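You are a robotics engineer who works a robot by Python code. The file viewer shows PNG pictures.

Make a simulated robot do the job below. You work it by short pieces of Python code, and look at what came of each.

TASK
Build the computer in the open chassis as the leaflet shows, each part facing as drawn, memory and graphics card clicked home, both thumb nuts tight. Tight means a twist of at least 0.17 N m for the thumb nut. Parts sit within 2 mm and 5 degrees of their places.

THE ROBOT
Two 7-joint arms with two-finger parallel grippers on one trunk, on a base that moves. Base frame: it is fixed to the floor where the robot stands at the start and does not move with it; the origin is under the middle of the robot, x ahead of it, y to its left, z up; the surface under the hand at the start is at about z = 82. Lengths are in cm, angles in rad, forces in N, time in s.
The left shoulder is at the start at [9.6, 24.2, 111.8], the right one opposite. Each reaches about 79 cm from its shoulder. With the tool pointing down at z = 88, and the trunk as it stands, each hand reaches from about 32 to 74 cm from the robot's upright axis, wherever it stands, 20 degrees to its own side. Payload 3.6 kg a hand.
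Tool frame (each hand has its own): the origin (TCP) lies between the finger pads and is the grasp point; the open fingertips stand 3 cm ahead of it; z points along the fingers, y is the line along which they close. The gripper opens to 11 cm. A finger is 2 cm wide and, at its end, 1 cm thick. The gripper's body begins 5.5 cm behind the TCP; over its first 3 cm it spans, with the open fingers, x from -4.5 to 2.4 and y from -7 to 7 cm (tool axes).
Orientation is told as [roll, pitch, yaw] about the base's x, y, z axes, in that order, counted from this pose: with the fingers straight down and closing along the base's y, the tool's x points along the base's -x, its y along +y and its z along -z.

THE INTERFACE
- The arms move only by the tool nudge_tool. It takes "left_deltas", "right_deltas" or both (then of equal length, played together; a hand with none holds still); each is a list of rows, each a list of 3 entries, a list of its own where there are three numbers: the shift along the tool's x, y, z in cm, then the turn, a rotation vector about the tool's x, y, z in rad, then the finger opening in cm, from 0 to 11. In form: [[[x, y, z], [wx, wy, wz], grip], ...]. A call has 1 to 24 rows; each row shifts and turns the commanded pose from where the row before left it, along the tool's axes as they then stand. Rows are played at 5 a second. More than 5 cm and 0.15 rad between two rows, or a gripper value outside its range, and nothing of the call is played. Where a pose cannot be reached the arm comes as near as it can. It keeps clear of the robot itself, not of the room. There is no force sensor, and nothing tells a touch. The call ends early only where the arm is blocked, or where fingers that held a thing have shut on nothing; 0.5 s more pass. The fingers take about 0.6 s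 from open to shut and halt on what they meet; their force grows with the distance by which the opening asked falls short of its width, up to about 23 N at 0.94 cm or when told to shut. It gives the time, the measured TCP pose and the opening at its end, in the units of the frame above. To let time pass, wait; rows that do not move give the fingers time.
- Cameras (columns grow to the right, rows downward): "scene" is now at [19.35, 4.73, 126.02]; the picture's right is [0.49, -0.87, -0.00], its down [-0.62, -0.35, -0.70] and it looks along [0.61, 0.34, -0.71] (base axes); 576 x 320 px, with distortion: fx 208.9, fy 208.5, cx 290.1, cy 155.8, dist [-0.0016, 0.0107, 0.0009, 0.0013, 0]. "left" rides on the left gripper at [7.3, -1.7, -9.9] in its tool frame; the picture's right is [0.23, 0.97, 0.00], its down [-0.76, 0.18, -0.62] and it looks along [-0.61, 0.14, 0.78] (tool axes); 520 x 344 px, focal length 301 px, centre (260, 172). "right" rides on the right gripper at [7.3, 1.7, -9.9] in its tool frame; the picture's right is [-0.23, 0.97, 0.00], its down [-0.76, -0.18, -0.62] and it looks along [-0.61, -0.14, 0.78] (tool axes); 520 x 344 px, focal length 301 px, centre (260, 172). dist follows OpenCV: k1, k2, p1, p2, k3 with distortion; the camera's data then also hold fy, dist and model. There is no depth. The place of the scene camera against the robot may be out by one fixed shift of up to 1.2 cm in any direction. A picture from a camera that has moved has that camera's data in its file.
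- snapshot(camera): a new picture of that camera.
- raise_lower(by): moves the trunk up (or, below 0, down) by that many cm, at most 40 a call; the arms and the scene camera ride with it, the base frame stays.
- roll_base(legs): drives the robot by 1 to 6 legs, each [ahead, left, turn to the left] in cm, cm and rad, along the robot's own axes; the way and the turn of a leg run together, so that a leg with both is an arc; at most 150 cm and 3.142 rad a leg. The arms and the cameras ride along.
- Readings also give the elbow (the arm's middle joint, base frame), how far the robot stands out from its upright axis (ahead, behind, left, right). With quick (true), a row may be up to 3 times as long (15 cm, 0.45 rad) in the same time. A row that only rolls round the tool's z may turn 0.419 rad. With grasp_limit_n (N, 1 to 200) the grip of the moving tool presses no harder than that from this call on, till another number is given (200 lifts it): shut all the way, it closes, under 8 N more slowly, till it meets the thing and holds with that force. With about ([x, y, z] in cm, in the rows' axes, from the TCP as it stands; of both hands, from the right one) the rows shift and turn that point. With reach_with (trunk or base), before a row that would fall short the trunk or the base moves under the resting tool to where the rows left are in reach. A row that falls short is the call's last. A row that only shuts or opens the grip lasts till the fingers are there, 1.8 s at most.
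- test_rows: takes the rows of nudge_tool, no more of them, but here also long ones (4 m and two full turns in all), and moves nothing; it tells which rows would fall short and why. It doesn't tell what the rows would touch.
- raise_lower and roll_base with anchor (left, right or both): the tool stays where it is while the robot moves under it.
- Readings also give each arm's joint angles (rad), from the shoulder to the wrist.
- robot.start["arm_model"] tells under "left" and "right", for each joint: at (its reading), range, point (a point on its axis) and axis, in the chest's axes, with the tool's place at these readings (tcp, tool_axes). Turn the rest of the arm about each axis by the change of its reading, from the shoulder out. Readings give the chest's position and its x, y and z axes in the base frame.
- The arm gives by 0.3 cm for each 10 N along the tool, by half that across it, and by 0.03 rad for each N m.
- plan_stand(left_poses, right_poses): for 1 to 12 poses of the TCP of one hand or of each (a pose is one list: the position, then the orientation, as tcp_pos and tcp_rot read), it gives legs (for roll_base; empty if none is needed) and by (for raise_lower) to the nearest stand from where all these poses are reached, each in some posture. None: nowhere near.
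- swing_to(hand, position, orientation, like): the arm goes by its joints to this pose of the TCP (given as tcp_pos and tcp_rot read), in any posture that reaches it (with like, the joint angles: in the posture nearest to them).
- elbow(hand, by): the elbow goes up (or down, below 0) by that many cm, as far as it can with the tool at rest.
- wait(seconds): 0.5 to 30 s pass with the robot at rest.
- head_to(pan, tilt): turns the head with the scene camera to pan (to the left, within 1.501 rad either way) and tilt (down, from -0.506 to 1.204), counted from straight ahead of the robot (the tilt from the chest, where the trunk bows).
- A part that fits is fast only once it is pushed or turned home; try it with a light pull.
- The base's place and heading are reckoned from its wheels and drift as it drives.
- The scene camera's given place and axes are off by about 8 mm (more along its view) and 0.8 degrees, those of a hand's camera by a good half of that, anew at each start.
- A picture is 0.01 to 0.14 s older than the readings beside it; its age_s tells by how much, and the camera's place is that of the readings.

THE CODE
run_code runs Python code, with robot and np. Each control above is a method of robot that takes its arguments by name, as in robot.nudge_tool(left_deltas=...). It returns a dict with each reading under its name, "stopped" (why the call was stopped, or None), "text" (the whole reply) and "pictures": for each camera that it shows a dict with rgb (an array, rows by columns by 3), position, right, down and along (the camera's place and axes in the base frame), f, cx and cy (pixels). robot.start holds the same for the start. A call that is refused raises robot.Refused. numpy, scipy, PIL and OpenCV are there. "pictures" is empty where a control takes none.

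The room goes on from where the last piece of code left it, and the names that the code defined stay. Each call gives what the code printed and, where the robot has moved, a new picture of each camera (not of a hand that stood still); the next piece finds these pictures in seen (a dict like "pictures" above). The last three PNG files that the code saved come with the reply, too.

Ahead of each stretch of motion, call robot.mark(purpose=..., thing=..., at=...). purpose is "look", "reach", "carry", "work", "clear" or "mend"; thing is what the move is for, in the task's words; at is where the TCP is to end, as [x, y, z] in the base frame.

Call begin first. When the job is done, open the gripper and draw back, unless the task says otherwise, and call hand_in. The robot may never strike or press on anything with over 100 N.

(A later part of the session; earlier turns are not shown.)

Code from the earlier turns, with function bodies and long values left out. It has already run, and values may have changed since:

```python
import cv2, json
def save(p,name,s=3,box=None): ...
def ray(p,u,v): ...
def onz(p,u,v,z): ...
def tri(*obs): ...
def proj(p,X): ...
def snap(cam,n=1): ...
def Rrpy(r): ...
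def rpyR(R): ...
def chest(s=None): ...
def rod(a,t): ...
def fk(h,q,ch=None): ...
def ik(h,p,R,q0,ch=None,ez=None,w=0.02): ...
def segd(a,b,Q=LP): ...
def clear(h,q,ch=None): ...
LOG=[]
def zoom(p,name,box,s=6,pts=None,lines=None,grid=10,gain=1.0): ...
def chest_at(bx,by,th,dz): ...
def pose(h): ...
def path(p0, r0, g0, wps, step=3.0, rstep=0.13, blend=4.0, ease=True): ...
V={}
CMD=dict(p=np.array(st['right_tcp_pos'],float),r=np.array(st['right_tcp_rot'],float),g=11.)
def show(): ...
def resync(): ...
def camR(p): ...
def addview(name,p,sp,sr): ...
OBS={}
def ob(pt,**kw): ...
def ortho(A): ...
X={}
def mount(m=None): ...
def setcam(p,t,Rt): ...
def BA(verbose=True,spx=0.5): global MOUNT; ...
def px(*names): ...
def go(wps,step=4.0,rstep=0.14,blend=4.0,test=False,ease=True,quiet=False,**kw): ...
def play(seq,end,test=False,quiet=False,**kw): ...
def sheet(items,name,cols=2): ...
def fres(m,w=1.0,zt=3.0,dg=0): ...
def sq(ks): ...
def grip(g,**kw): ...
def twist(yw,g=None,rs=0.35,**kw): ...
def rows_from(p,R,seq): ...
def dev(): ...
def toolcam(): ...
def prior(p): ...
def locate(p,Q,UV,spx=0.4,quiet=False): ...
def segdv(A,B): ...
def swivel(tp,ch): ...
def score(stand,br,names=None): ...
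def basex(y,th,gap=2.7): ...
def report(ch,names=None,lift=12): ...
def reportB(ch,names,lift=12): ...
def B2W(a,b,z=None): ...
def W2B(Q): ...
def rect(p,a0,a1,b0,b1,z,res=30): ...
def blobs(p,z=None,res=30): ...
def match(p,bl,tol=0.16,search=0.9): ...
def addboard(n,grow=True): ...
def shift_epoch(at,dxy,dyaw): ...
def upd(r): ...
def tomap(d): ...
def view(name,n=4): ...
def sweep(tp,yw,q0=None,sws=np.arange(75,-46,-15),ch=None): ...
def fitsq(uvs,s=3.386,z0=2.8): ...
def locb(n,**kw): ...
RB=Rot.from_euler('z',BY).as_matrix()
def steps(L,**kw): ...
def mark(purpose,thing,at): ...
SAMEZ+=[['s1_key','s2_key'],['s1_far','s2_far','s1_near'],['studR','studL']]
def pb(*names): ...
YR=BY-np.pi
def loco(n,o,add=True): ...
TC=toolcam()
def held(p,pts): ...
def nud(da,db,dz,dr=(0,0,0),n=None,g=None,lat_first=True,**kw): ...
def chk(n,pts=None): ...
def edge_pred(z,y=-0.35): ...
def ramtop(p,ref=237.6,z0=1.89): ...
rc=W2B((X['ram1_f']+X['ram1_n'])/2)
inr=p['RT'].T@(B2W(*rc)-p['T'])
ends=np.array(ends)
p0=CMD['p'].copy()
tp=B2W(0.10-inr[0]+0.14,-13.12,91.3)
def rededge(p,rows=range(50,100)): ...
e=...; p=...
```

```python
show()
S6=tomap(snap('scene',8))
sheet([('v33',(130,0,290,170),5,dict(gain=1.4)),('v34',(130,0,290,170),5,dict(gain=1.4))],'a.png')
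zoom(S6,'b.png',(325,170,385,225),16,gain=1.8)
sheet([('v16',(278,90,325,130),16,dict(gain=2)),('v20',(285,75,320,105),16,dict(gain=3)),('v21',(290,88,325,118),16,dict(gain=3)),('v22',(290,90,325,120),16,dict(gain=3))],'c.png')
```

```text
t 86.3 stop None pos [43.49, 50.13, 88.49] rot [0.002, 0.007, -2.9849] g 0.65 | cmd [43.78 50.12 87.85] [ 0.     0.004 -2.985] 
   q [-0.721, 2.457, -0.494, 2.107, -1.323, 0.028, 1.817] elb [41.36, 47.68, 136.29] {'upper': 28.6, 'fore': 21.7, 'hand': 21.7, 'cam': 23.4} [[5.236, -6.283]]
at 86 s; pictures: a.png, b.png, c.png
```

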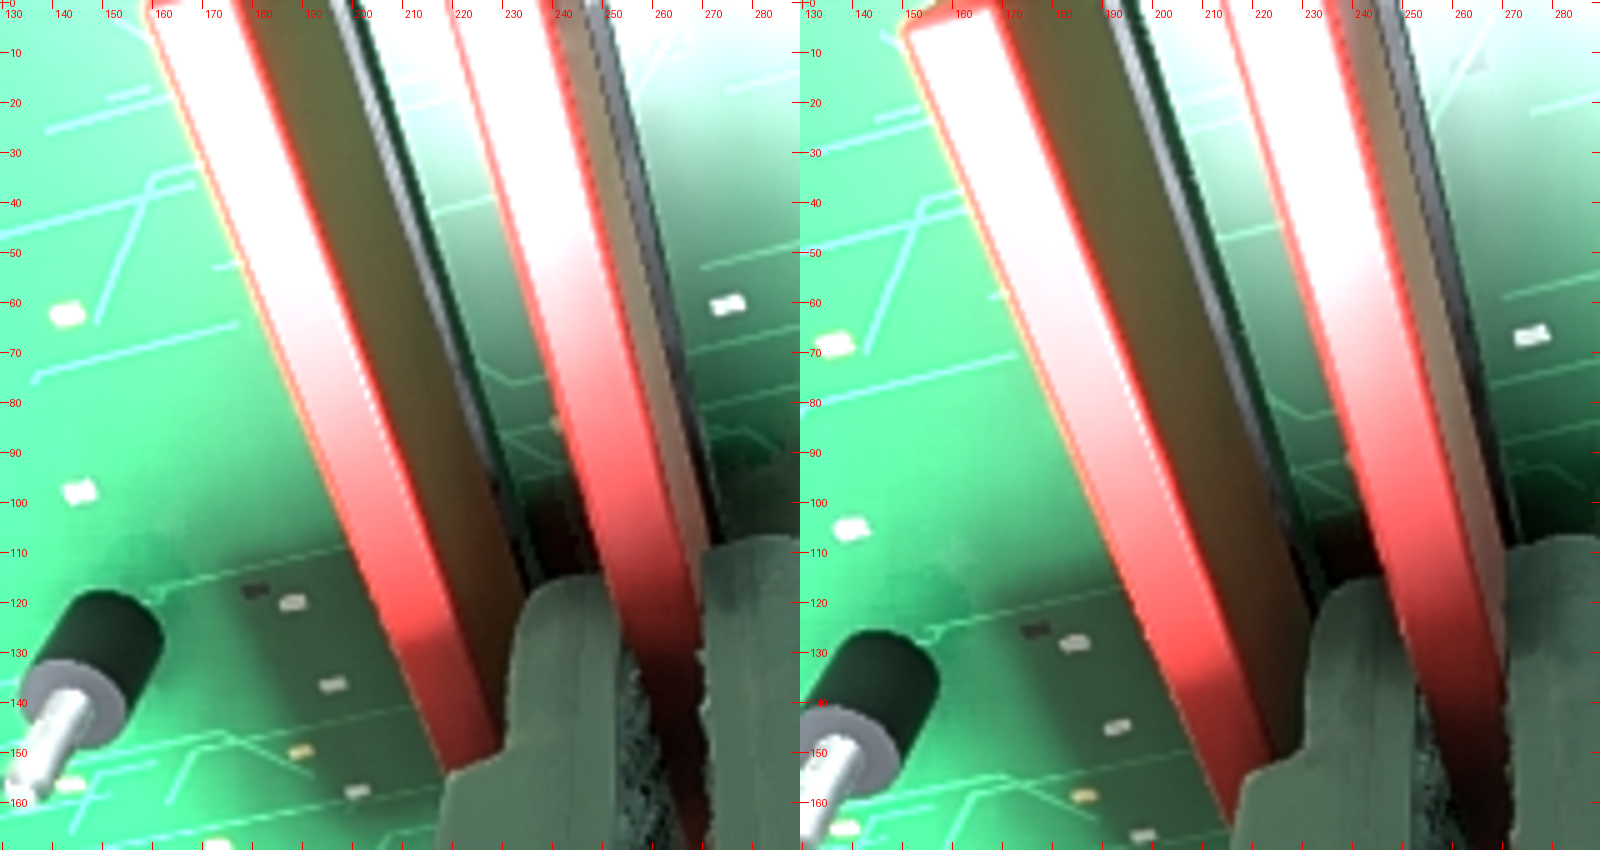

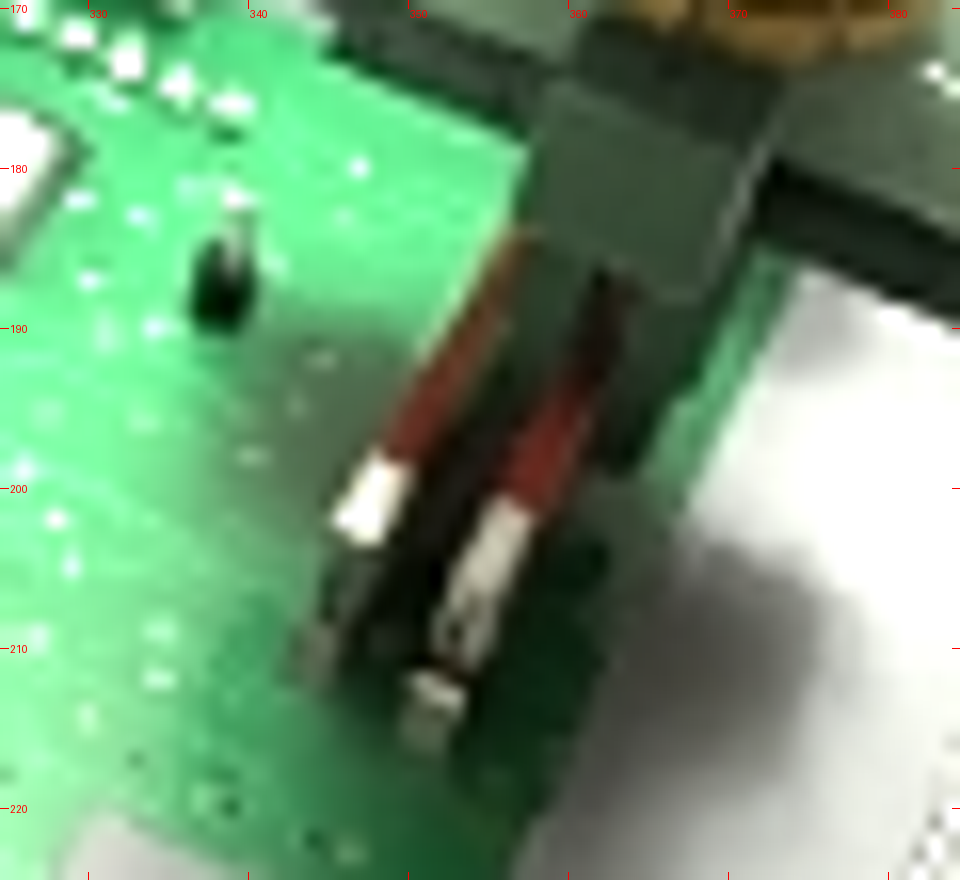

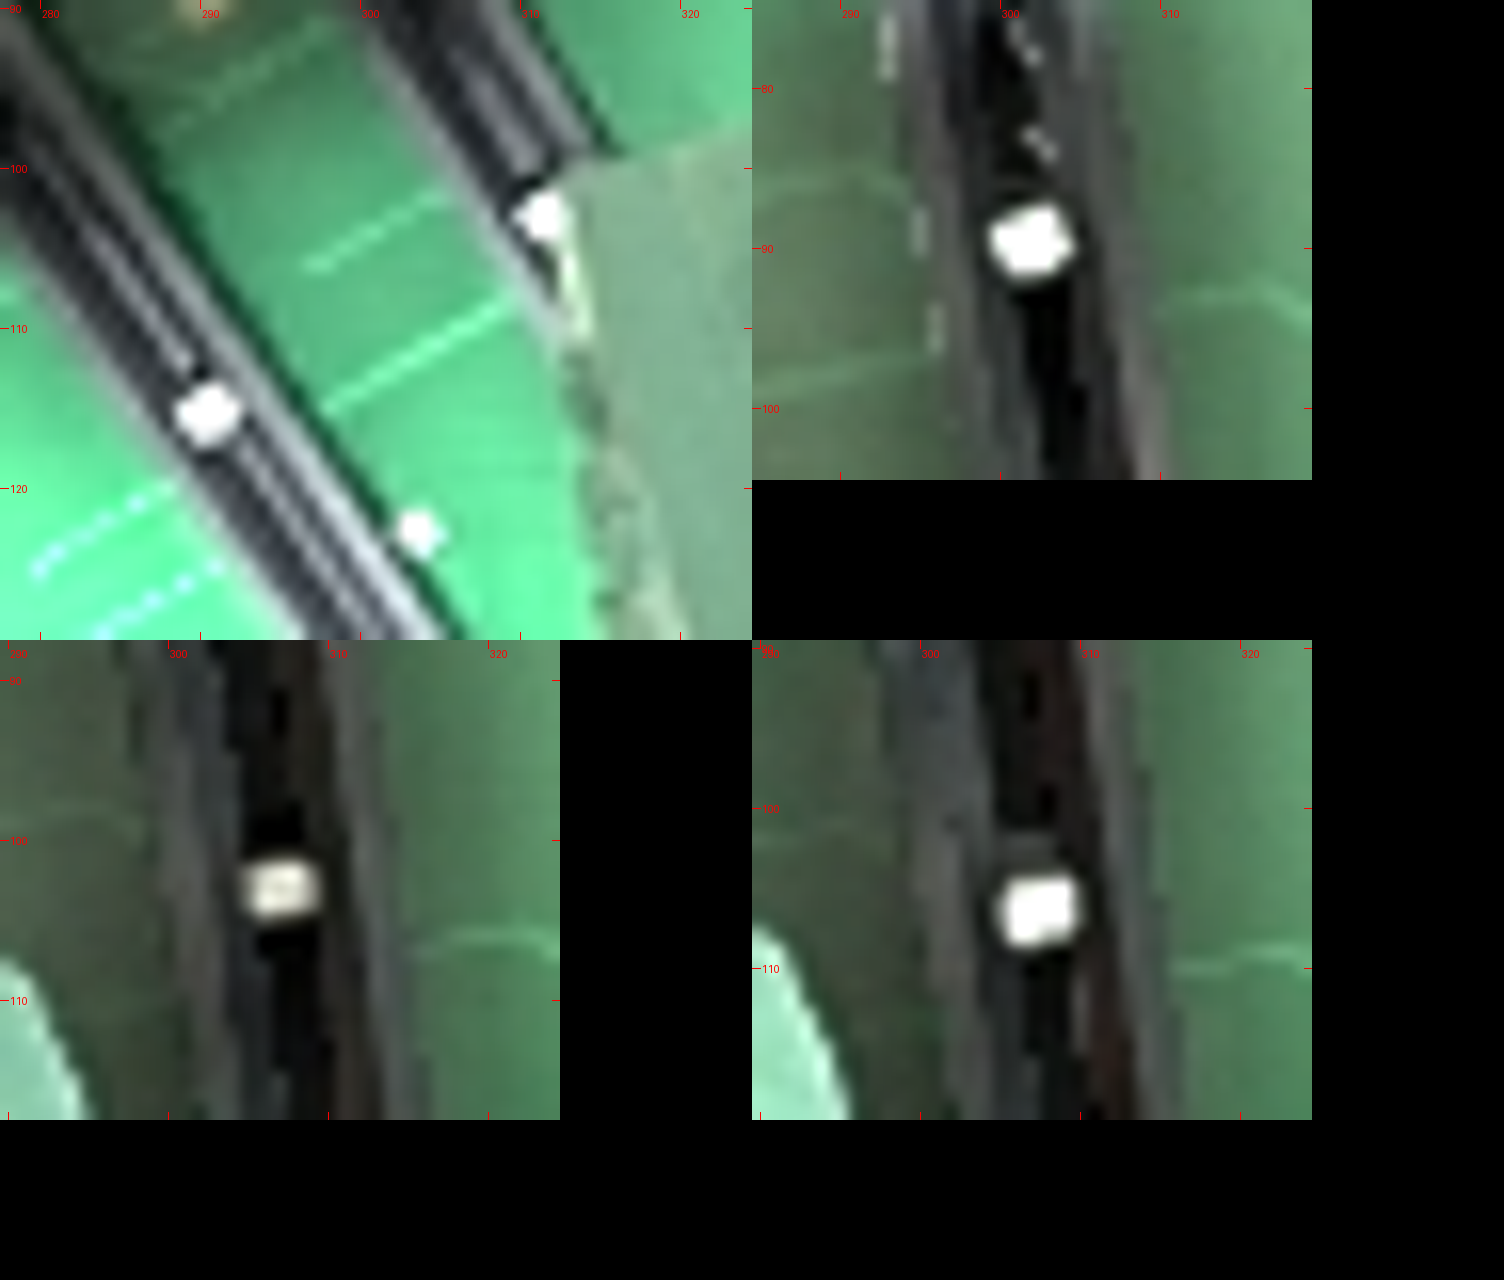

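```python
p=V['v34']
print('first stick far end',W2B(onz(p,149.3,6,87.06)),W2B(onz(p,169,0.5,87.06)))
for n,uv in(('v21',(306.8,103)),('v22',(307.2,106.3))):
    addboard(n,False);ob('s2_key',**{n:uv})
BA(False);pb('s1','s2','ram1','ram2','rh1')
for n in('v33','v34'):
    p=V[n];I=p['rgb']
    for v in(5,40,70):
        g=I[v,:,1]-I[v,:,0];print(n,v,'lum',I[v,int(243+v*0.2):int(257+v*0.2),1].round(0))
    print([W2B(onz(p,u,v,83.41)).round(2) for u,v in[(252,0),(267,70)]])
sheet([('v4',(158,25,200,65),14,dict(gain=1.3)),('v4',(290,32,332,72),14,dict(gain=1.3)),('v8',(25,10,200,90),7,dict(gain=1.6)),('v9',(95,35,185,115),7,dict(gain=1.8))],'a.png')
```

```text
first stick far end [  6.396 -10.532  87.06 ] [  6.394 -11.231  87.06 ]
v21 59 matched 53
v22 60 matched 53
rms 0.16 mount [ 0.124 -0.247  0.27 ] [ 2.085 -0.752  5.522] sd [0.02  0.018 0.028] [0.718 0.786 1.33 ]
bad [('cpu_g', 'R1', [0.5, -1.4])]
ram1_f [ 17.77 -56.07  86.13] [0.04 0.04 0.06]
ram2_f [ 17.78 -51.61  86.13] [0.04 0.04 0.06]
ram1_w [  6.91 -56.06  86.13] [0.04 0.03 0.06]
ram2_w [  6.93 -51.58  86.13] [0.04 0.04 0.06]
rh1_a [  4.23 -55.19  82.59] [0.05 0.05 0.07]
rh1_b [ 18.61 -55.2   82.59] [0.05 0.05 0.07]
rh1_c [ 18.62 -55.19  84.48] [0.05 0.05 0.07]
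rh1_d [  4.18 -55.18  84.48] [0.05 0.04 0.07]
ram2_n [  5.01 -51.52  86.13] [0.05 0.04 0.06]
ram1_n [  5.02 -56.04  86.13] [0.05 0.04 0.06]
s1_key [ -0.46 -10.94  84.03] [0.05 0.05 0.07]
s2_key [ -0.47 -13.13  84.03] [0.04 0.03 0.07]
s1_far [  7.06 -10.96  85.13] [0.05 0.04 0.06]
s2_far [  7.05 -13.17  85.13] [0.05 0.04 0.06]
s1_near [ -6.9  -10.85  85.13] [0.05 0.05 0.06]
s2_near [ -6.91 -13.28  85.13] [0.05 0.05 0.06]
v33 5 lum [ 98.  99. 100.  78. 108. 109. 108.  94. 120. 224. 218. 214. 216. 218.]
v33 40 lum [ 94.  98.  98. 101. 101.  74.  83.  84.  74.  92. 135. 129. 130. 130.]
v33 70 lum [88. 91. 90. 88. 86. 89. 37. 43. 45. 52. 84. 91. 89. 85.]
[array([  5.15, -13.58,  83.41]), array([  1.81, -13.54,  83.41])]
v34 5 lum [ 87.  76.  82. 106. 106. 105.  70. 150. 203. 202. 202. 203. 203. 204.]
v34 40 lum [ 93.  93.  96.  60.  83.  82.  84.  60. 104. 124. 124. 123. 123. 123.]
v34 70 lum [86. 85. 85. 87. 46. 35. 38. 42. 38. 71. 75. 76. 76. 76.]
[array([  5.16, -13.71,  83.41]), array([  2.04, -13.68,  83.41])]
at 86 s; pictures: none, as the robot has not moved
```

```python
import matplotlib;matplotlib.use('Agg')
import matplotlib.pyplot as plt
```

```text
Traceback (most recent call last):
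  File "code67", line 2, in <module>
    import matplotlib;matplotlib.use('Agg')
    ^^^^^^^^^^^^^^^^^
ModuleNotFoundError: No module named 'matplotlib'
at 86 s; pictures: none, as the robot has not moved
```

```python
def prof(p,x0,x1,z,ys):
    xs=np.linspace(x0,x1,40);Xg,Yg=np.meshgrid(xs,ys,indexing='ij');uv=proj(TC,np.stack([Xg,Yg,np.full_like(Xg,z)],-1).reshape(-1,3)).reshape(Xg.shape+(2,)).astype(np.float32)
    return cv2.remap(p['rgb'].astype(np.float32),uv[...,0],uv[...,1],cv2.INTER_CUBIC).mean(0)
TC=toolcam();ys=np.arange(0.0,0.7,0.005)
for n in('v21','v22','v23','v24','v25','v26','v31','v32','v33','v34'):
    p=V[n]
    bl=blobs(p);mt,_=match(p,bl);mt=[(i,k) for i,k in mt if k in X];locate(p,[X[k] for i,k in mt],[bl[i][1] for i,k in mt],quiet=True)
    z=p['T'][2]-83.41;o=[]
    for x0,x1 in((4,5),(3,4),(2,3)):
        g=prof(p,x0,x1,z,ys);s=(g[:,1]-g[:,0])/g[:,1];d=np.gradient(g[:,1]);d[ys<0.33]=0;o.append(round(float(ys[np.argmax(d)]),3))
    print(n,W2B(p['T']),rpyR(p['RT']),'slot outer edge y in tool',o,'->b',round(W2B(p['T']+p['RT']@[3.5,np.mean(o),z])[1],3))
```

```text
v21 [  0.052 -10.892  89.904] [-0.001 -0.001 -2.983] slot outer edge y in tool [0.47, 0.47, 0.47] ->b -11.351
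v22 [  0.043 -10.926  89.514] [-0.002  0.001 -2.983] slot outer edge y in tool [0.445, 0.445, 0.44] ->b -11.35
v23 [  0.05  -10.934  89.17 ] [ 0.001  0.001 -2.983] slot outer edge y in tool [0.42, 0.415, 0.415] ->b -11.352
v24 [  0.102 -10.923  88.813] [ 0.002  0.004 -2.984] slot outer edge y in tool [0.42, 0.415, 0.42] ->b -11.35
v25 [  0.115 -10.928  88.441] [ 0.002  0.003 -2.983] slot outer edge y in tool [0.42, 0.42, 0.42] ->b -11.354
v26 [  0.204 -10.932  88.97 ] [ 0.003  0.003 -2.984] slot outer edge y in tool [0.405, 0.405, 0.4] ->b -11.348
v31 [  0.011 -13.057  90.817] [ 0.002  0.003 -2.985] slot outer edge y in tool [0.47, 0.48, 0.475] ->b -13.547
v32 [  0.053 -13.158  90.067] [ 0.001  0.005 -2.985] slot outer edge y in tool [0.375, 0.375, 0.355] ->b -13.535
v33 [  0.042 -13.067  89.488] [ 0.002  0.008 -2.984] slot outer edge y in tool [0.465, 0.475, 0.465] ->b -13.548
v34 [  0.017 -13.081  88.489] [ 0.001  0.007 -2.983] slot outer edge y in tool [0.475, 0.475, 0.47] ->b -13.552
at 86 s; pictures: none, as the robot has not moved
```

```python
def slotedge(p):
    z=p['T'][2]-83.41;o=[]
    for x0,x1 in((4,5),(3,4),(2,3)):
        g=prof(p,x0,x1,z,ys);d=np.gradient(g[:,1]);d[ys<0.31]=0;o.append(ys[np.argmax(d)])
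    return np.round(o,3)
mark('mend','second memory stick',B2W(0.07,-13.13,88.0))
nud(0,0,0.6,n=1,quiet=True) if False else None
p0=CMD['p'].copy();r0=CMD['r'].copy()
steps([(p0+RB@[-0.02,-0.02,0.6],r0,0),(p0+RB@[-0.03,-0.04,0.8],r0,0)],quiet=True)
p=chk('v35');print(slotedge(p),ramtop(p,239.04,1.92))
```

```text
>> v35 T [  0.037 -13.072  88.492] cmd [  0.138 -13.178  88.65 ] lag z -0.16 rpy [ 0.004  0.004 -2.983] g 0.6 
      [[6.69, -13.07, 83.0], [-6.61, -13.1, 83.01]]
[0.465 0.46  0.46 ] 87.57
at 87 s; pictures: scene
```

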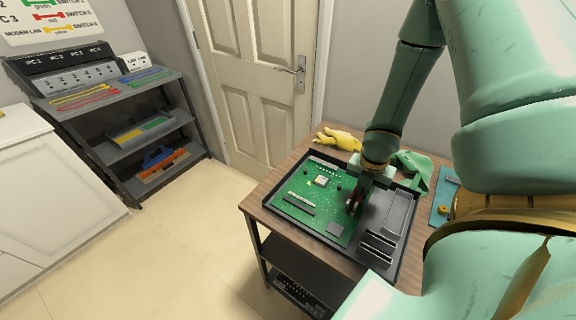

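```python
nud(0,-0.02,0.22,n=1,quiet=True)
p=chk('v36');print(slotedge(p),ramtop(p,239.04,1.92));show()
```

```text
>> v36 T [  0.057 -13.114  88.663] cmd [  0.138 -13.198  88.87 ] lag z -0.21 rpy [-0.001 -0.002 -2.983] g 0.6 
      [[6.68, -13.09, 83.14], [-6.62, -13.11, 83.22]]
[0.435 0.435 0.425] 87.77
t 87.6 stop None pos [43.66, 50.17, 88.66] rot [-0.002, -0.001, -2.9819] g 0.6 | cmd [43.76  50.056 88.87 ] [ 0.     0.004 -2.985] 
   q [-0.686, 2.431, -0.496, 2.114, -1.33, 0.066, 1.787] elb [41.91, 46.71, 136.33] {'upper': 28.3, 'fore': 21.7, 'hand': 21.7, 'cam': 23.4} [[5.236, -6.283]]
at 88 s; pictures: scene
```

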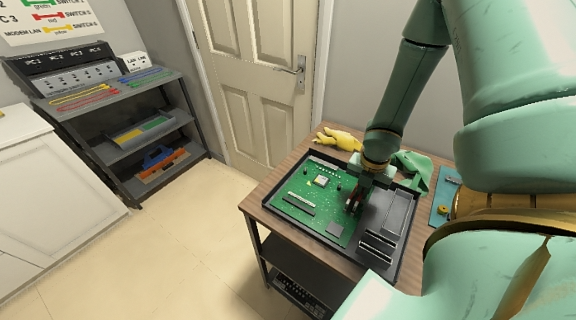

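```python
nud(0,-0.03,-0.75,n=3,quiet=True)
p=chk('v37');print(slotedge(p),ramtop(p,239.04,1.92))
if abs(slotedge(p).mean()-0.417)<0.03:
    nud(0,0,-0.5,n=2,quiet=True)
    p=chk('v38');print(slotedge(p),ramtop(p,239.04,1.92))
```

```text
>> v37 T [  0.02  -13.14   88.565] cmd [  0.138 -13.228  88.12 ] lag z 0.44 rpy [-0.002  0.006 -2.983] g 0.6 
      [[6.69, -13.11, 83.09], [-6.61, -13.13, 83.06]]
[0.42  0.42  0.405] 87.67
   >> v38 T [  0.025 -13.144  88.076] cmd [  0.138 -13.228  87.62 ] lag z 0.46 rpy [ 0.001  0.005 -2.985] g 0.6 
      [[6.69, -13.14, 82.59], [-6.61, -13.14, 82.58]]
[0.4   0.405 0.365] 87.17
at 89 s; pictures: scene, right
```

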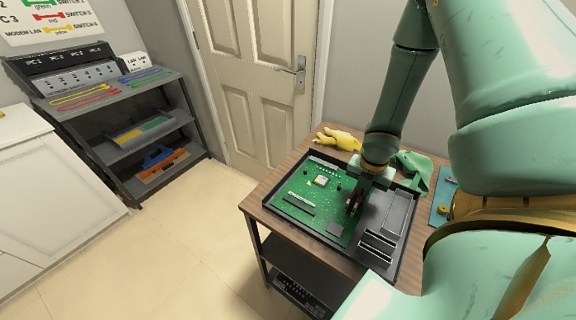

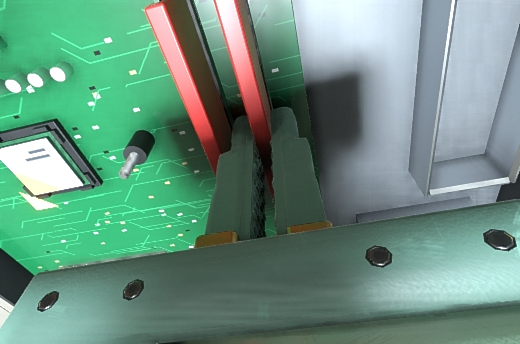

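```python
mark('work','second memory stick',B2W(0.07,-13.13,87.9))
try:nud(0,0.02,-0.55,n=2,quiet=True)
except RuntimeError as e:print(e)
p=chk('v39');print(ramtop(p,239.04,1.92))
p0=CMD['p'].copy();r0=CMD['r'].copy();l=p['T'][2]-p0[2]
steps([(p0+RB@[-0.06,0.04,l],r0,0),(p0+RB@[-0.06,0.04,l+0.05],r0,0),(p0+RB@[-0.06,0.04,l+0.45],r0,0),(p0+RB@[-0.06,0.04,l+0.9],r0,0)],grasp_limit_n=9,quiet=True)
p=chk('v40');print(ramtop(p,239.04,1.92))
```

```text
>> v39 T [  0.025 -13.149  87.88 ] cmd [  0.138 -13.208  87.07 ] lag z 0.81 rpy [-0.001  0.007 -2.985] g 0.61 
      [[6.7, -13.13, 82.41], [-6.6, -13.14, 82.37]]
87.19
   >> v40 T [  0.148 -13.114  88.514] cmd [  0.078 -13.168  88.78 ] lag z -0.27 rpy [ 0.004  0.004 -2.985] g 0.65 
      [[6.8, -13.13, 83.03], [-6.5, -13.12, 83.03]]
87.19
at 91 s; pictures: scene, right
```

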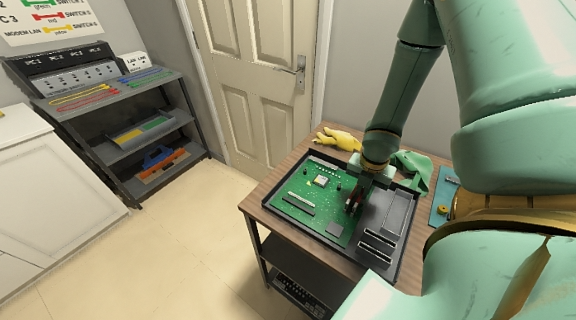

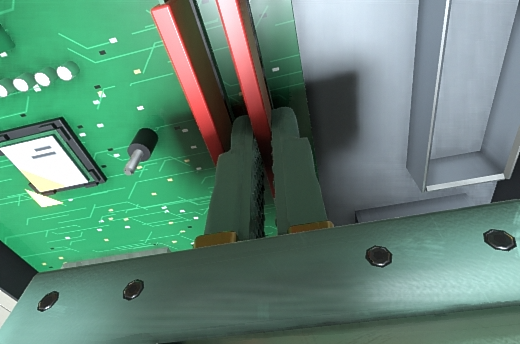

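```python
pb('cool','hole')
cc=W2B((X['holeL']+X['holeR'])/2)
mark('reach','cooler',B2W(cc[0],cc[1]-0.7,94))
p0=CMD['p']+RB@[0,0.02,0]
steps([(p0,CMD['r'],1.3)],grasp_limit_n=200,quiet=True)
go([(p0+[0,0,3],YR,1.3)],step=1.5,quiet=True)
go([(p0+[0,0,11],YR,3),(B2W(cc[0]-1,cc[1]-0.7,102),YR,8.5)],blend=7)
p=view('v41')
zoom(p,'a.png',(100,0,520,230),4,grid=10,gain=1.0,pts=[X[k] for k in X if k[:4] in('cool','hole','rh1_') or k[:2] in('ps','nu','ch')])
```

```text
holeR [ 24.4  -46.73  83.74] [0.16 0.07 0.23]
holeL [ 24.42 -34.35  83.74] [0.15 0.1  0.23]
cool_a [ 23.68 -40.57  93.7 ] [0.15 0.06 0.17]
cool_b [ 23.67 -38.97  93.7 ] [0.15 0.07 0.17]
cool_c [ 25.24 -40.57  93.7 ] [0.16 0.06 0.17]
cool_d [ 25.24 -38.96  93.7 ] [0.16 0.07 0.17]
t 96.3 stop None pos [70.89, 25.98, 101.89] rot [-0.001, -0.002, -2.9829] g 8.53 | cmd [ 71.127  25.994 102.   ] [ 0.     0.    -2.985] 
   q [0.63, 2.145, -1.597, 1.251, -0.918, 1.152, -0.204] elb [46.34, 20.88, 135.12] {'upper': 25.1, 'fore': 25.7, 'hand': 25.2, 'cam': 32.9} [[4.363, -2.793]]
at 96 s; pictures: scene, right, a.png
```

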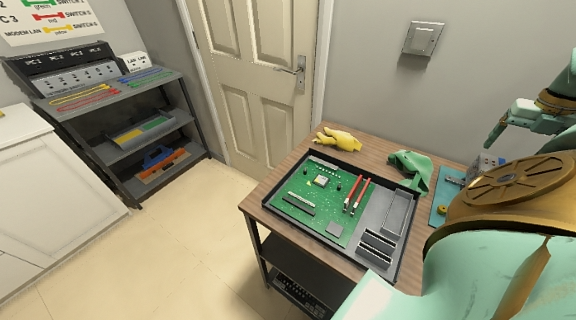

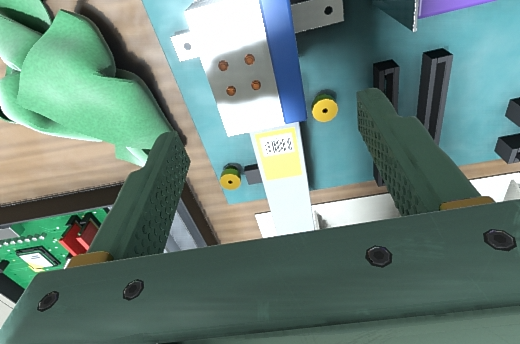

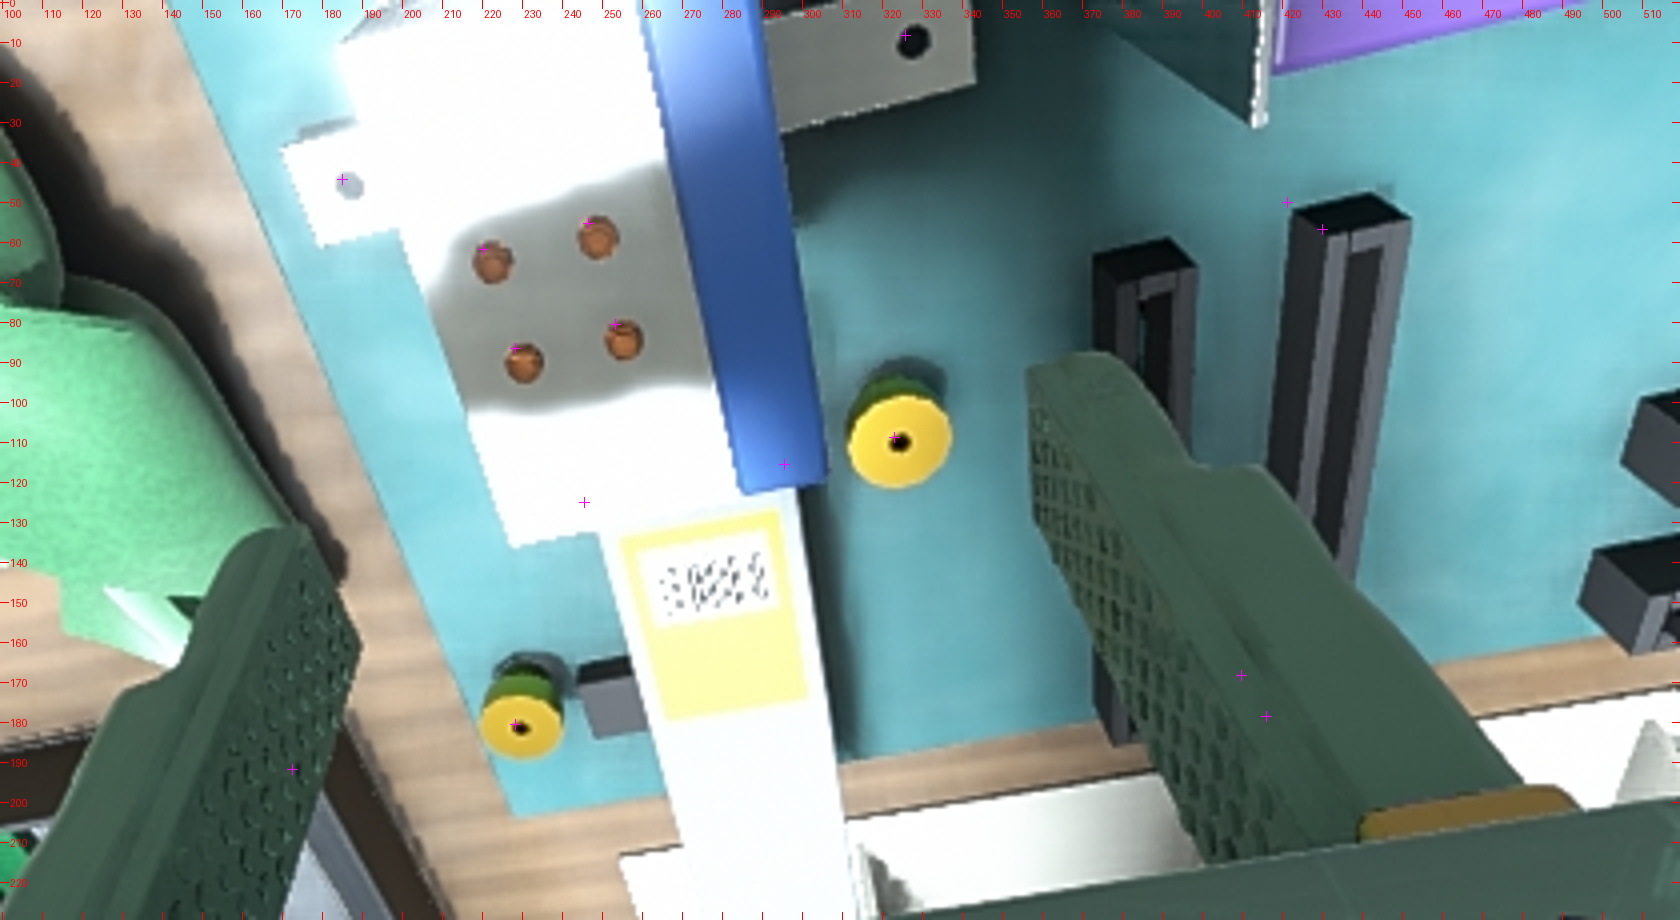

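```python
p=loco('v41',dict(holeR=(327.5,9.7),holeL=(186.7,45.8),cool_a=(255.3,85),cool_b=(230.2,91),cool_c=(248.6,59.3),cool_d=(222.2,65.6),nutA=(229.5,181.2),nutB=(324.2,109.8),rh1_b=(422.5,52),rh1_c=(431.5,58.5),h2_b=(509.5,99),h2_a=(504.3,115.3),h1_b=(497.8,137)));p['sig']=(0.15,0.003)
ob('cool_fl',v41=(227,136.6),v3=(320.3,151),v2=(245.5,156));ob('cool_fr',v41=(305.8,119.5),v3=(274.5,152),v2=(201.5,157),v17=(97.5,51.5))
BA(False);pb('cool','hole','stud','nut');p=V['v41'];zt=X['cool_fl'][2]
print([W2B(onz(p,*uv,zt)).round(2) for uv in[(184,10),(289,0),(259,0),(285,123)]],W2B(p['T']),W2B(CMD['p']))
print([W2B(onz(p,*uv,X['holeL'][2])).round(2) for uv in[(169.5,36.5),(179.7,61.3),(343.3,20.3),(294,33)]])
```

```text
located [ 71.137  26.099 101.802] [-0.002 -0.008 -2.982] shift [ 0.236  0.092 -0.095] rms 0.37 n 13
in board frame [ 23.432 -41.141 101.802] cmd [ 23.406 -41.243 102.   ]
rms 0.19 mount [ 0.128 -0.245  0.269] [ 2.203 -0.919  5.6  ] sd [0.02  0.017 0.028] [0.7   0.775 1.317]
bad [('cpu_g', 'R1', [0.5, -1.5]), ('cool_fl', 'v2', [-2.6, -0.5]), ('cool_fr', 'v3', [2.0, -0.1])]
nutA [  9.15 -33.75  84.73] [0.05 0.05 0.07]
nutB [ 15.87 -45.48  84.73] [0.04 0.04 0.07]
holeR [ 24.43 -46.76  83.72] [0.05 0.05 0.09]
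holeL [ 24.42 -34.35  83.72] [0.06 0.06 0.09]
cool_a [ 23.61 -40.57  93.78] [0.05 0.05 0.06]
cool_b [ 23.59 -38.96  93.78] [0.05 0.05 0.07]
cool_c [ 25.2  -40.56  93.78] [0.05 0.05 0.07]
cool_d [ 25.2  -38.95  93.78] [0.06 0.05 0.07]
studR [ 0.16 -6.12 86.63] [0.04 0.04 0.06]
studL [ 0.16  6.27 86.63] [0.04 0.06 0.06]
cool_fl [ 20.36 -37.71  93.63] [0.05 0.05 0.08]
cool_fr [ 20.46 -43.26  93.64] [0.04 0.04 0.07]
[array([ 28.46, -37.85,  93.63]), array([ 27.63, -43.36,  93.63]), array([ 27.99, -41.84,  93.63]), array([ 20.49, -41.86,  93.63])] [ 23.362 -41.13  101.847] [ 23.406 -41.243 102.   ]
[array([ 25.49, -33.19,  83.72]), array([ 23.29, -33.21,  83.72]), array([ 23.33, -47.99,  83.72]), array([ 23.29, -43.78,  83.72])]
at 96 s; pictures: none, as the robot has not moved
```

```python
OBS['cool_fl'].pop('v2');OBS['cool_fr'].pop('v3')
d=B2W(24.42,-40.56,94.0)-p['T'];tp=CMD['p']+d
go([(tp+[0,0,4],YR,8),(tp,YR,8)],step=2.5,blend=1.5)
grip(0)
p=view('v42')
zoom(p,'a.png',(100,0,520,230),4,grid=10,gain=1.0,pts=[X[k] for k in X if k[:4] in('cool','hole','rh1_') or k[:2] in('ps','nu','ch')])
```

```text
t 97.7 stop None pos [72.02, 26.6, 94.14] rot [0.001, -0.002, -2.9829] g 8.02 | cmd [72.083 26.723 94.153] [ 0.     0.    -2.985] 
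   q [0.698, 1.953, -1.735, 1.126, -0.846, 1.031, -0.197] elb [48.54, 22.63, 129.46] {'upper': 21.3, 'fore': 21.6, 'hand': 26.4, 'cam': 33.8} [[4.014, -2.967]]
t 98.7 stop None pos [72.04, 26.65, 94.12] rot [0.002, -0.004, -2.9819] g 5.58 | cmd [72.083 26.723 94.153] [ 0.     0.    -2.985] 
   q [0.696, 1.95, -1.733, 1.122, -0.848, 1.033, -0.197] elb [48.33, 22.52, 129.35] {'upper': 21.2, 'fore': 21.6, 'hand': 26.4, 'cam': 33.9} [[4.014, -2.967]]
at 99 s; pictures: scene, right, a.png
```

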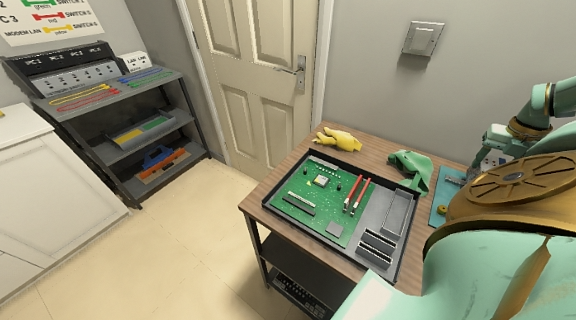

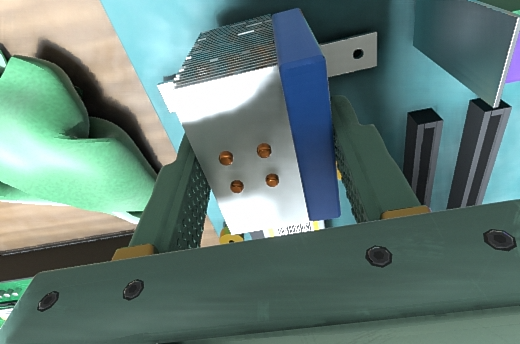

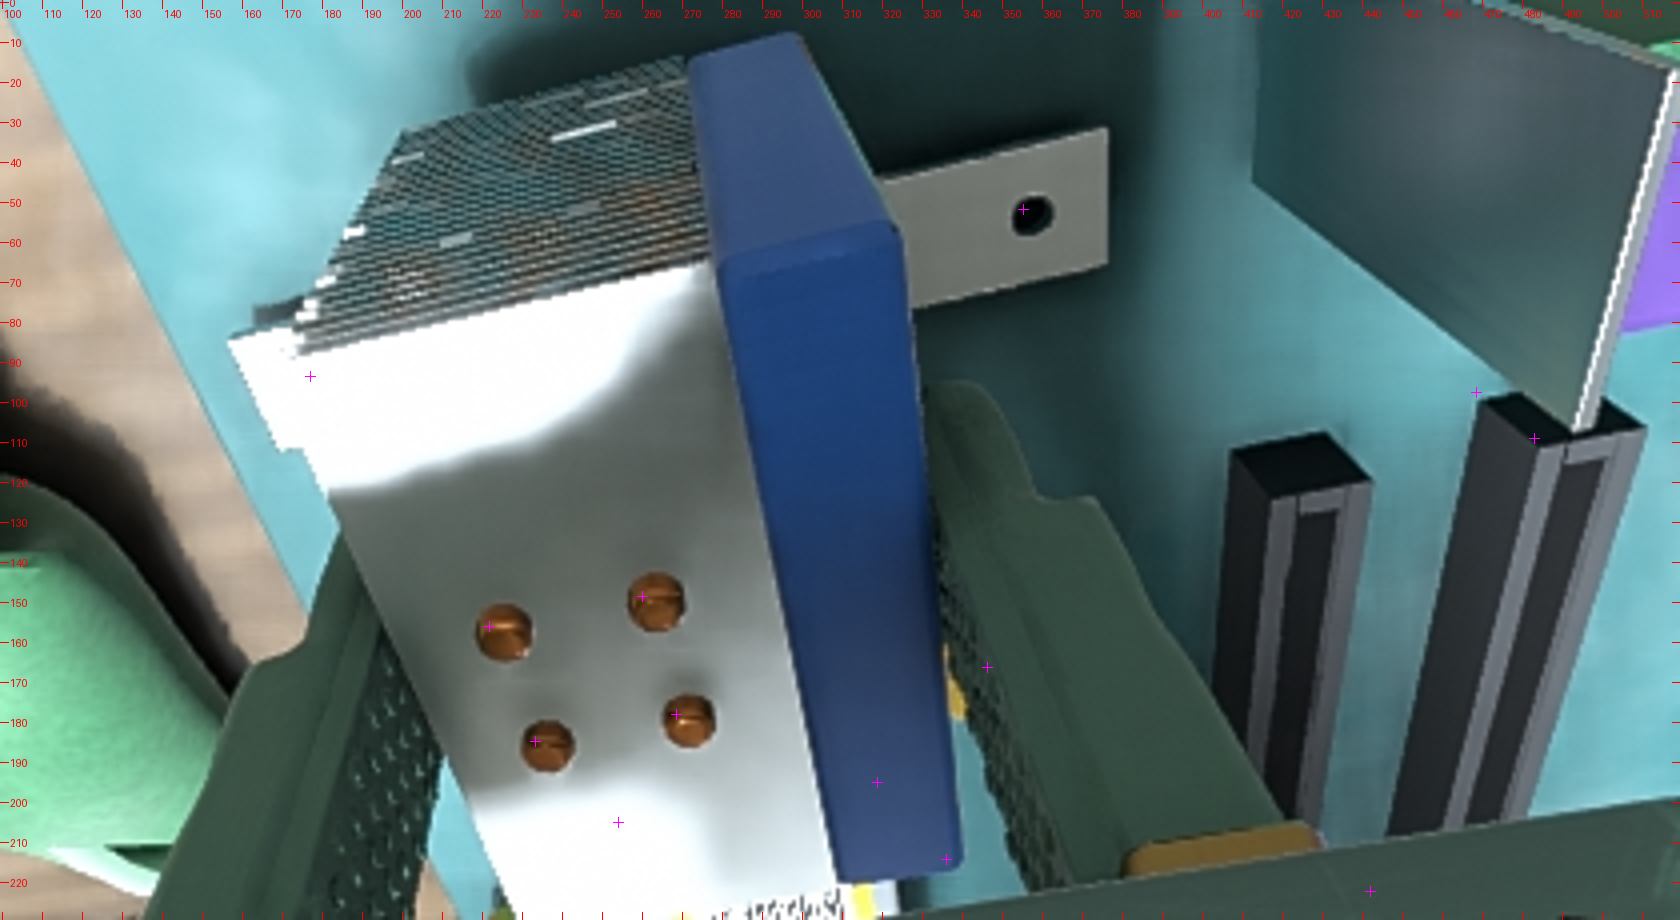

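```python
p=loco('v42',dict(holeR=(357.5,53.3),cool_a=(271.7,180),cool_b=(236.4,186.5),cool_c=(263.4,150.4),cool_d=(225.3,158.2),rh1_b=(470,99.5),rh1_c=(484.7,111)),add=False)
hl=np.array([p['RT'].T@(X[k]-p['T']) for k in('holeR','holeL')]);print(hl)
mark('carry','cooler',B2W(0.14,0.08,95.6))
p0=CMD['p'].copy();tp=B2W(0.14,0.08,98.2)
go([(p0+[0,0,10.5],YR,0),(tp+[0,0,6.3],YR,0),(tp,YR,0)],step=3,blend=3.5)
ends=hl;p=chk('v43')
zoom(p,'a.png',(100,0,520,230),4,grid=10,gain=1.2,pts=[X['studL'],X['studR']]+list(p['T']+hl@p['RT'].T))
```

```text
located [72.179 26.827 94.127] [ 0.002 -0.002 -2.981] shift [ 0.087  0.129 -0.034] rms 0.14 n 7
in board frame [ 24.576 -40.584  94.127] cmd [ 24.464 -40.672  94.153]
[[-0.141  6.156 10.421]
 [-0.11  -6.251 10.4  ]]
t 103.6 stop None pos [41.59, 63.06, 98.36] rot [-0.002, 0.003, -2.9849] g 5.58 | cmd [41.686 63.171 98.2  ] [ 0.     0.    -2.985] 
   q [-0.492, 2.323, -0.07, 1.895, -1.251, 0.826, 1.41] elb [43.16, 42.64, 138.13] {'upper': 28.1, 'fore': 33.1, 'hand': 34.8, 'cam': 34.3} [[1.745, -4.363]]
   >> v43 T [ 0.085 -0.031 98.277] cmd [ 0.14  0.08 98.2 ] lag z 0.08 rpy [-0.002  0.005 -2.984] g 5.58 
      [[0.0, -6.17, 87.85], [0.02, 6.24, 87.89]]
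at 104 s; pictures: scene, right, a.png
```

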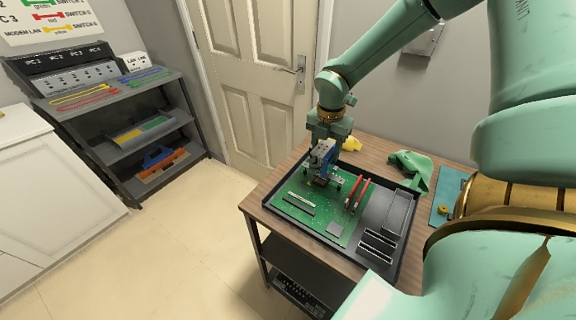

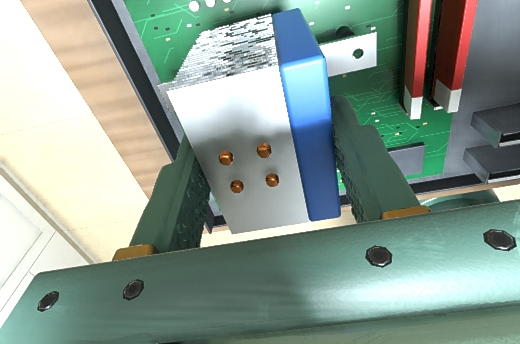

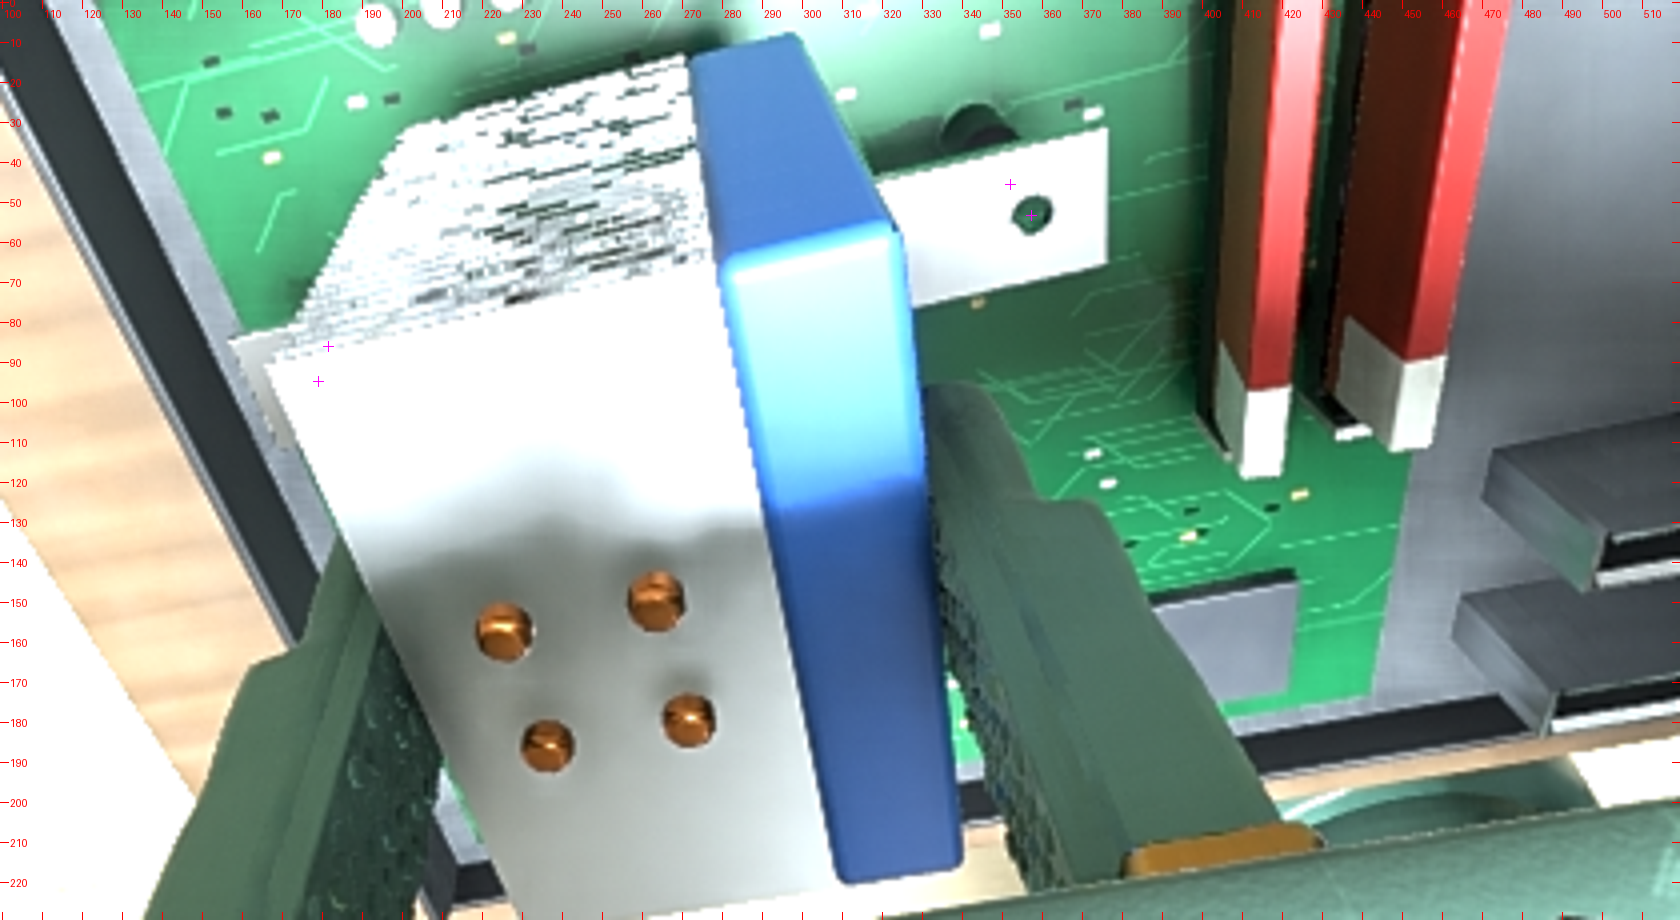

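```python
def onb(p,u,v,b,ax=1):
    o,d=ray(p,u,v);o2=W2B(o);d2=W2B(o+d)-o2;return o2+d2*(b-o2[ax])/d2[ax]
print([onb(p,*a).round(2) for a in[(414.5,118.3,-10.94),(416.7,96.3,-10.94),(425.3,0,-10.94),(452,111.6,-13.14),(455.8,89,-13.14),(470.3,0,-13.14)]])
addboard('v43');addboard('v33',False)
ob('stoR',v33=(144,140.3),v30=(153.3,128),v20=(186.7,112.7),v16=(243.8,141.8),v1=(272.5,129),v11=(290.6,45));ob('stoL',v1=(373.4,120.5),v12=(282,164));SAMEZ.append(['stoR','stoL'])
BA(False);pb('st','sk','hole')
e=np.array([0.13,0.075])-held(p,hl).mean(0)[:2];print(e)
nud(e[0],e[1],-0.7,n=2,quiet=True);p=chk('v44')
```

```text
[array([ -7.02, -10.94,  85.97]), array([ -5.04, -10.94,  86.01]), array([  1.71, -10.94,  85.99]), array([ -6.28, -13.14,  87.18]), array([ -4.44, -13.14,  87.16]), array([  1.36, -13.14,  87.06])]
v43 29 matched 16
v33 57 matched 52
rms 0.17 mount [ 0.13  -0.245  0.27 ] [ 2.242 -1.086  5.459] sd [0.019 0.017 0.028] [0.668 0.731 1.295]
bad [('cpu_g', 'R1', [0.5, -1.5]), ('#193', 'v33', [1.4, -0.4])]
holeR [ 24.42 -46.76  83.74] [0.05 0.05 0.09]
holeL [ 24.41 -34.36  83.74] [0.06 0.06 0.09]
sk_BR [ 2.42 -2.23 83.42] [0.03 0.03 0.05]
sk_FR [-2.19 -2.21 83.42] [0.03 0.03 0.05]
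studR [ 0.15 -6.12 86.64] [0.04 0.03 0.06]
studL [ 0.15  6.27 86.64] [0.04 0.06 0.06]
stoR [ 0.11 -6.13 85.  ] [0.04 0.03 0.07]
stoL [ 0.12  6.24 85.  ] [0.05 0.06 0.07]
[0.118 0.048]
   >> v44 T [ 0.192 -0.056 97.487] cmd [ 0.258  0.128 97.5  ] lag z -0.01 rpy [-0.001  0.004 -2.984] g 5.58 
      [[0.09, -6.2, 87.06], [0.12, 6.21, 87.1]]
at 104 s; pictures: scene, right
```

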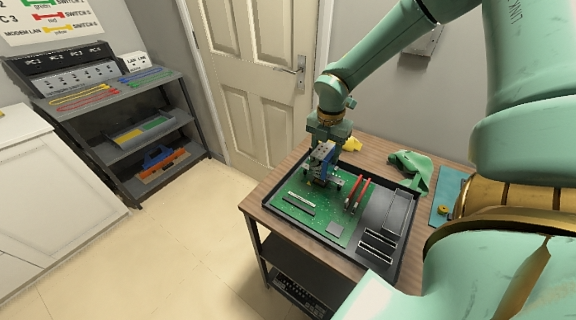

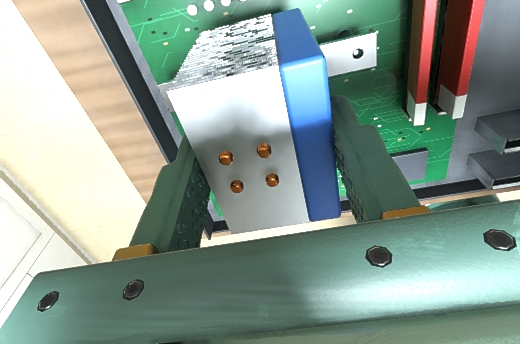

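```python
p=V['v44']
def box(a0,a1,b0,b1,z0,z1):
    L=[B2W([a0,a1,a1,a0,a0],[b0,b0,b1,b1,b0],z) for z in(z0,z1)]
    return L+[np.array([B2W(a,b,z0),B2W(a,b,z1)]) for a in(a0,a1) for b in(b0,b1)]
Ls=box(-6.3,6.46,-11.29,-10.59,84.2,87.06)+box(-6.3,6.46,-13.49,-12.79,84.2,87.06)
sheet([('v44',(385,0,495,135),7,dict(gain=1.6)),('v44',(385,0,495,135),7,dict(gain=1.6,lines=Ls))],'a.png')
sheet([('v41',(40,195,130,275),9,dict(gain=1.4)),('v41',(40,195,130,275),9,dict(gain=1.4,lines=Ls))],'b.png')
S7=tomap(snap('scene',8));zoom(S7,'c.png',(330,165,385,225),16,gain=1.5)
print([(l['time'],l['right_gripper_width']) for l in LOG[-9:]])
```

```text
[(89.7, 0.61), (91.2, 0.65), (92.6, 1.25), (93.6, 1.25), (96.3, 8.53), (97.7, 8.02), (98.7, 5.58), (103.6, 5.58), (104.5, 5.58)]
at 104 s; pictures: a.png, b.png, c.png
```

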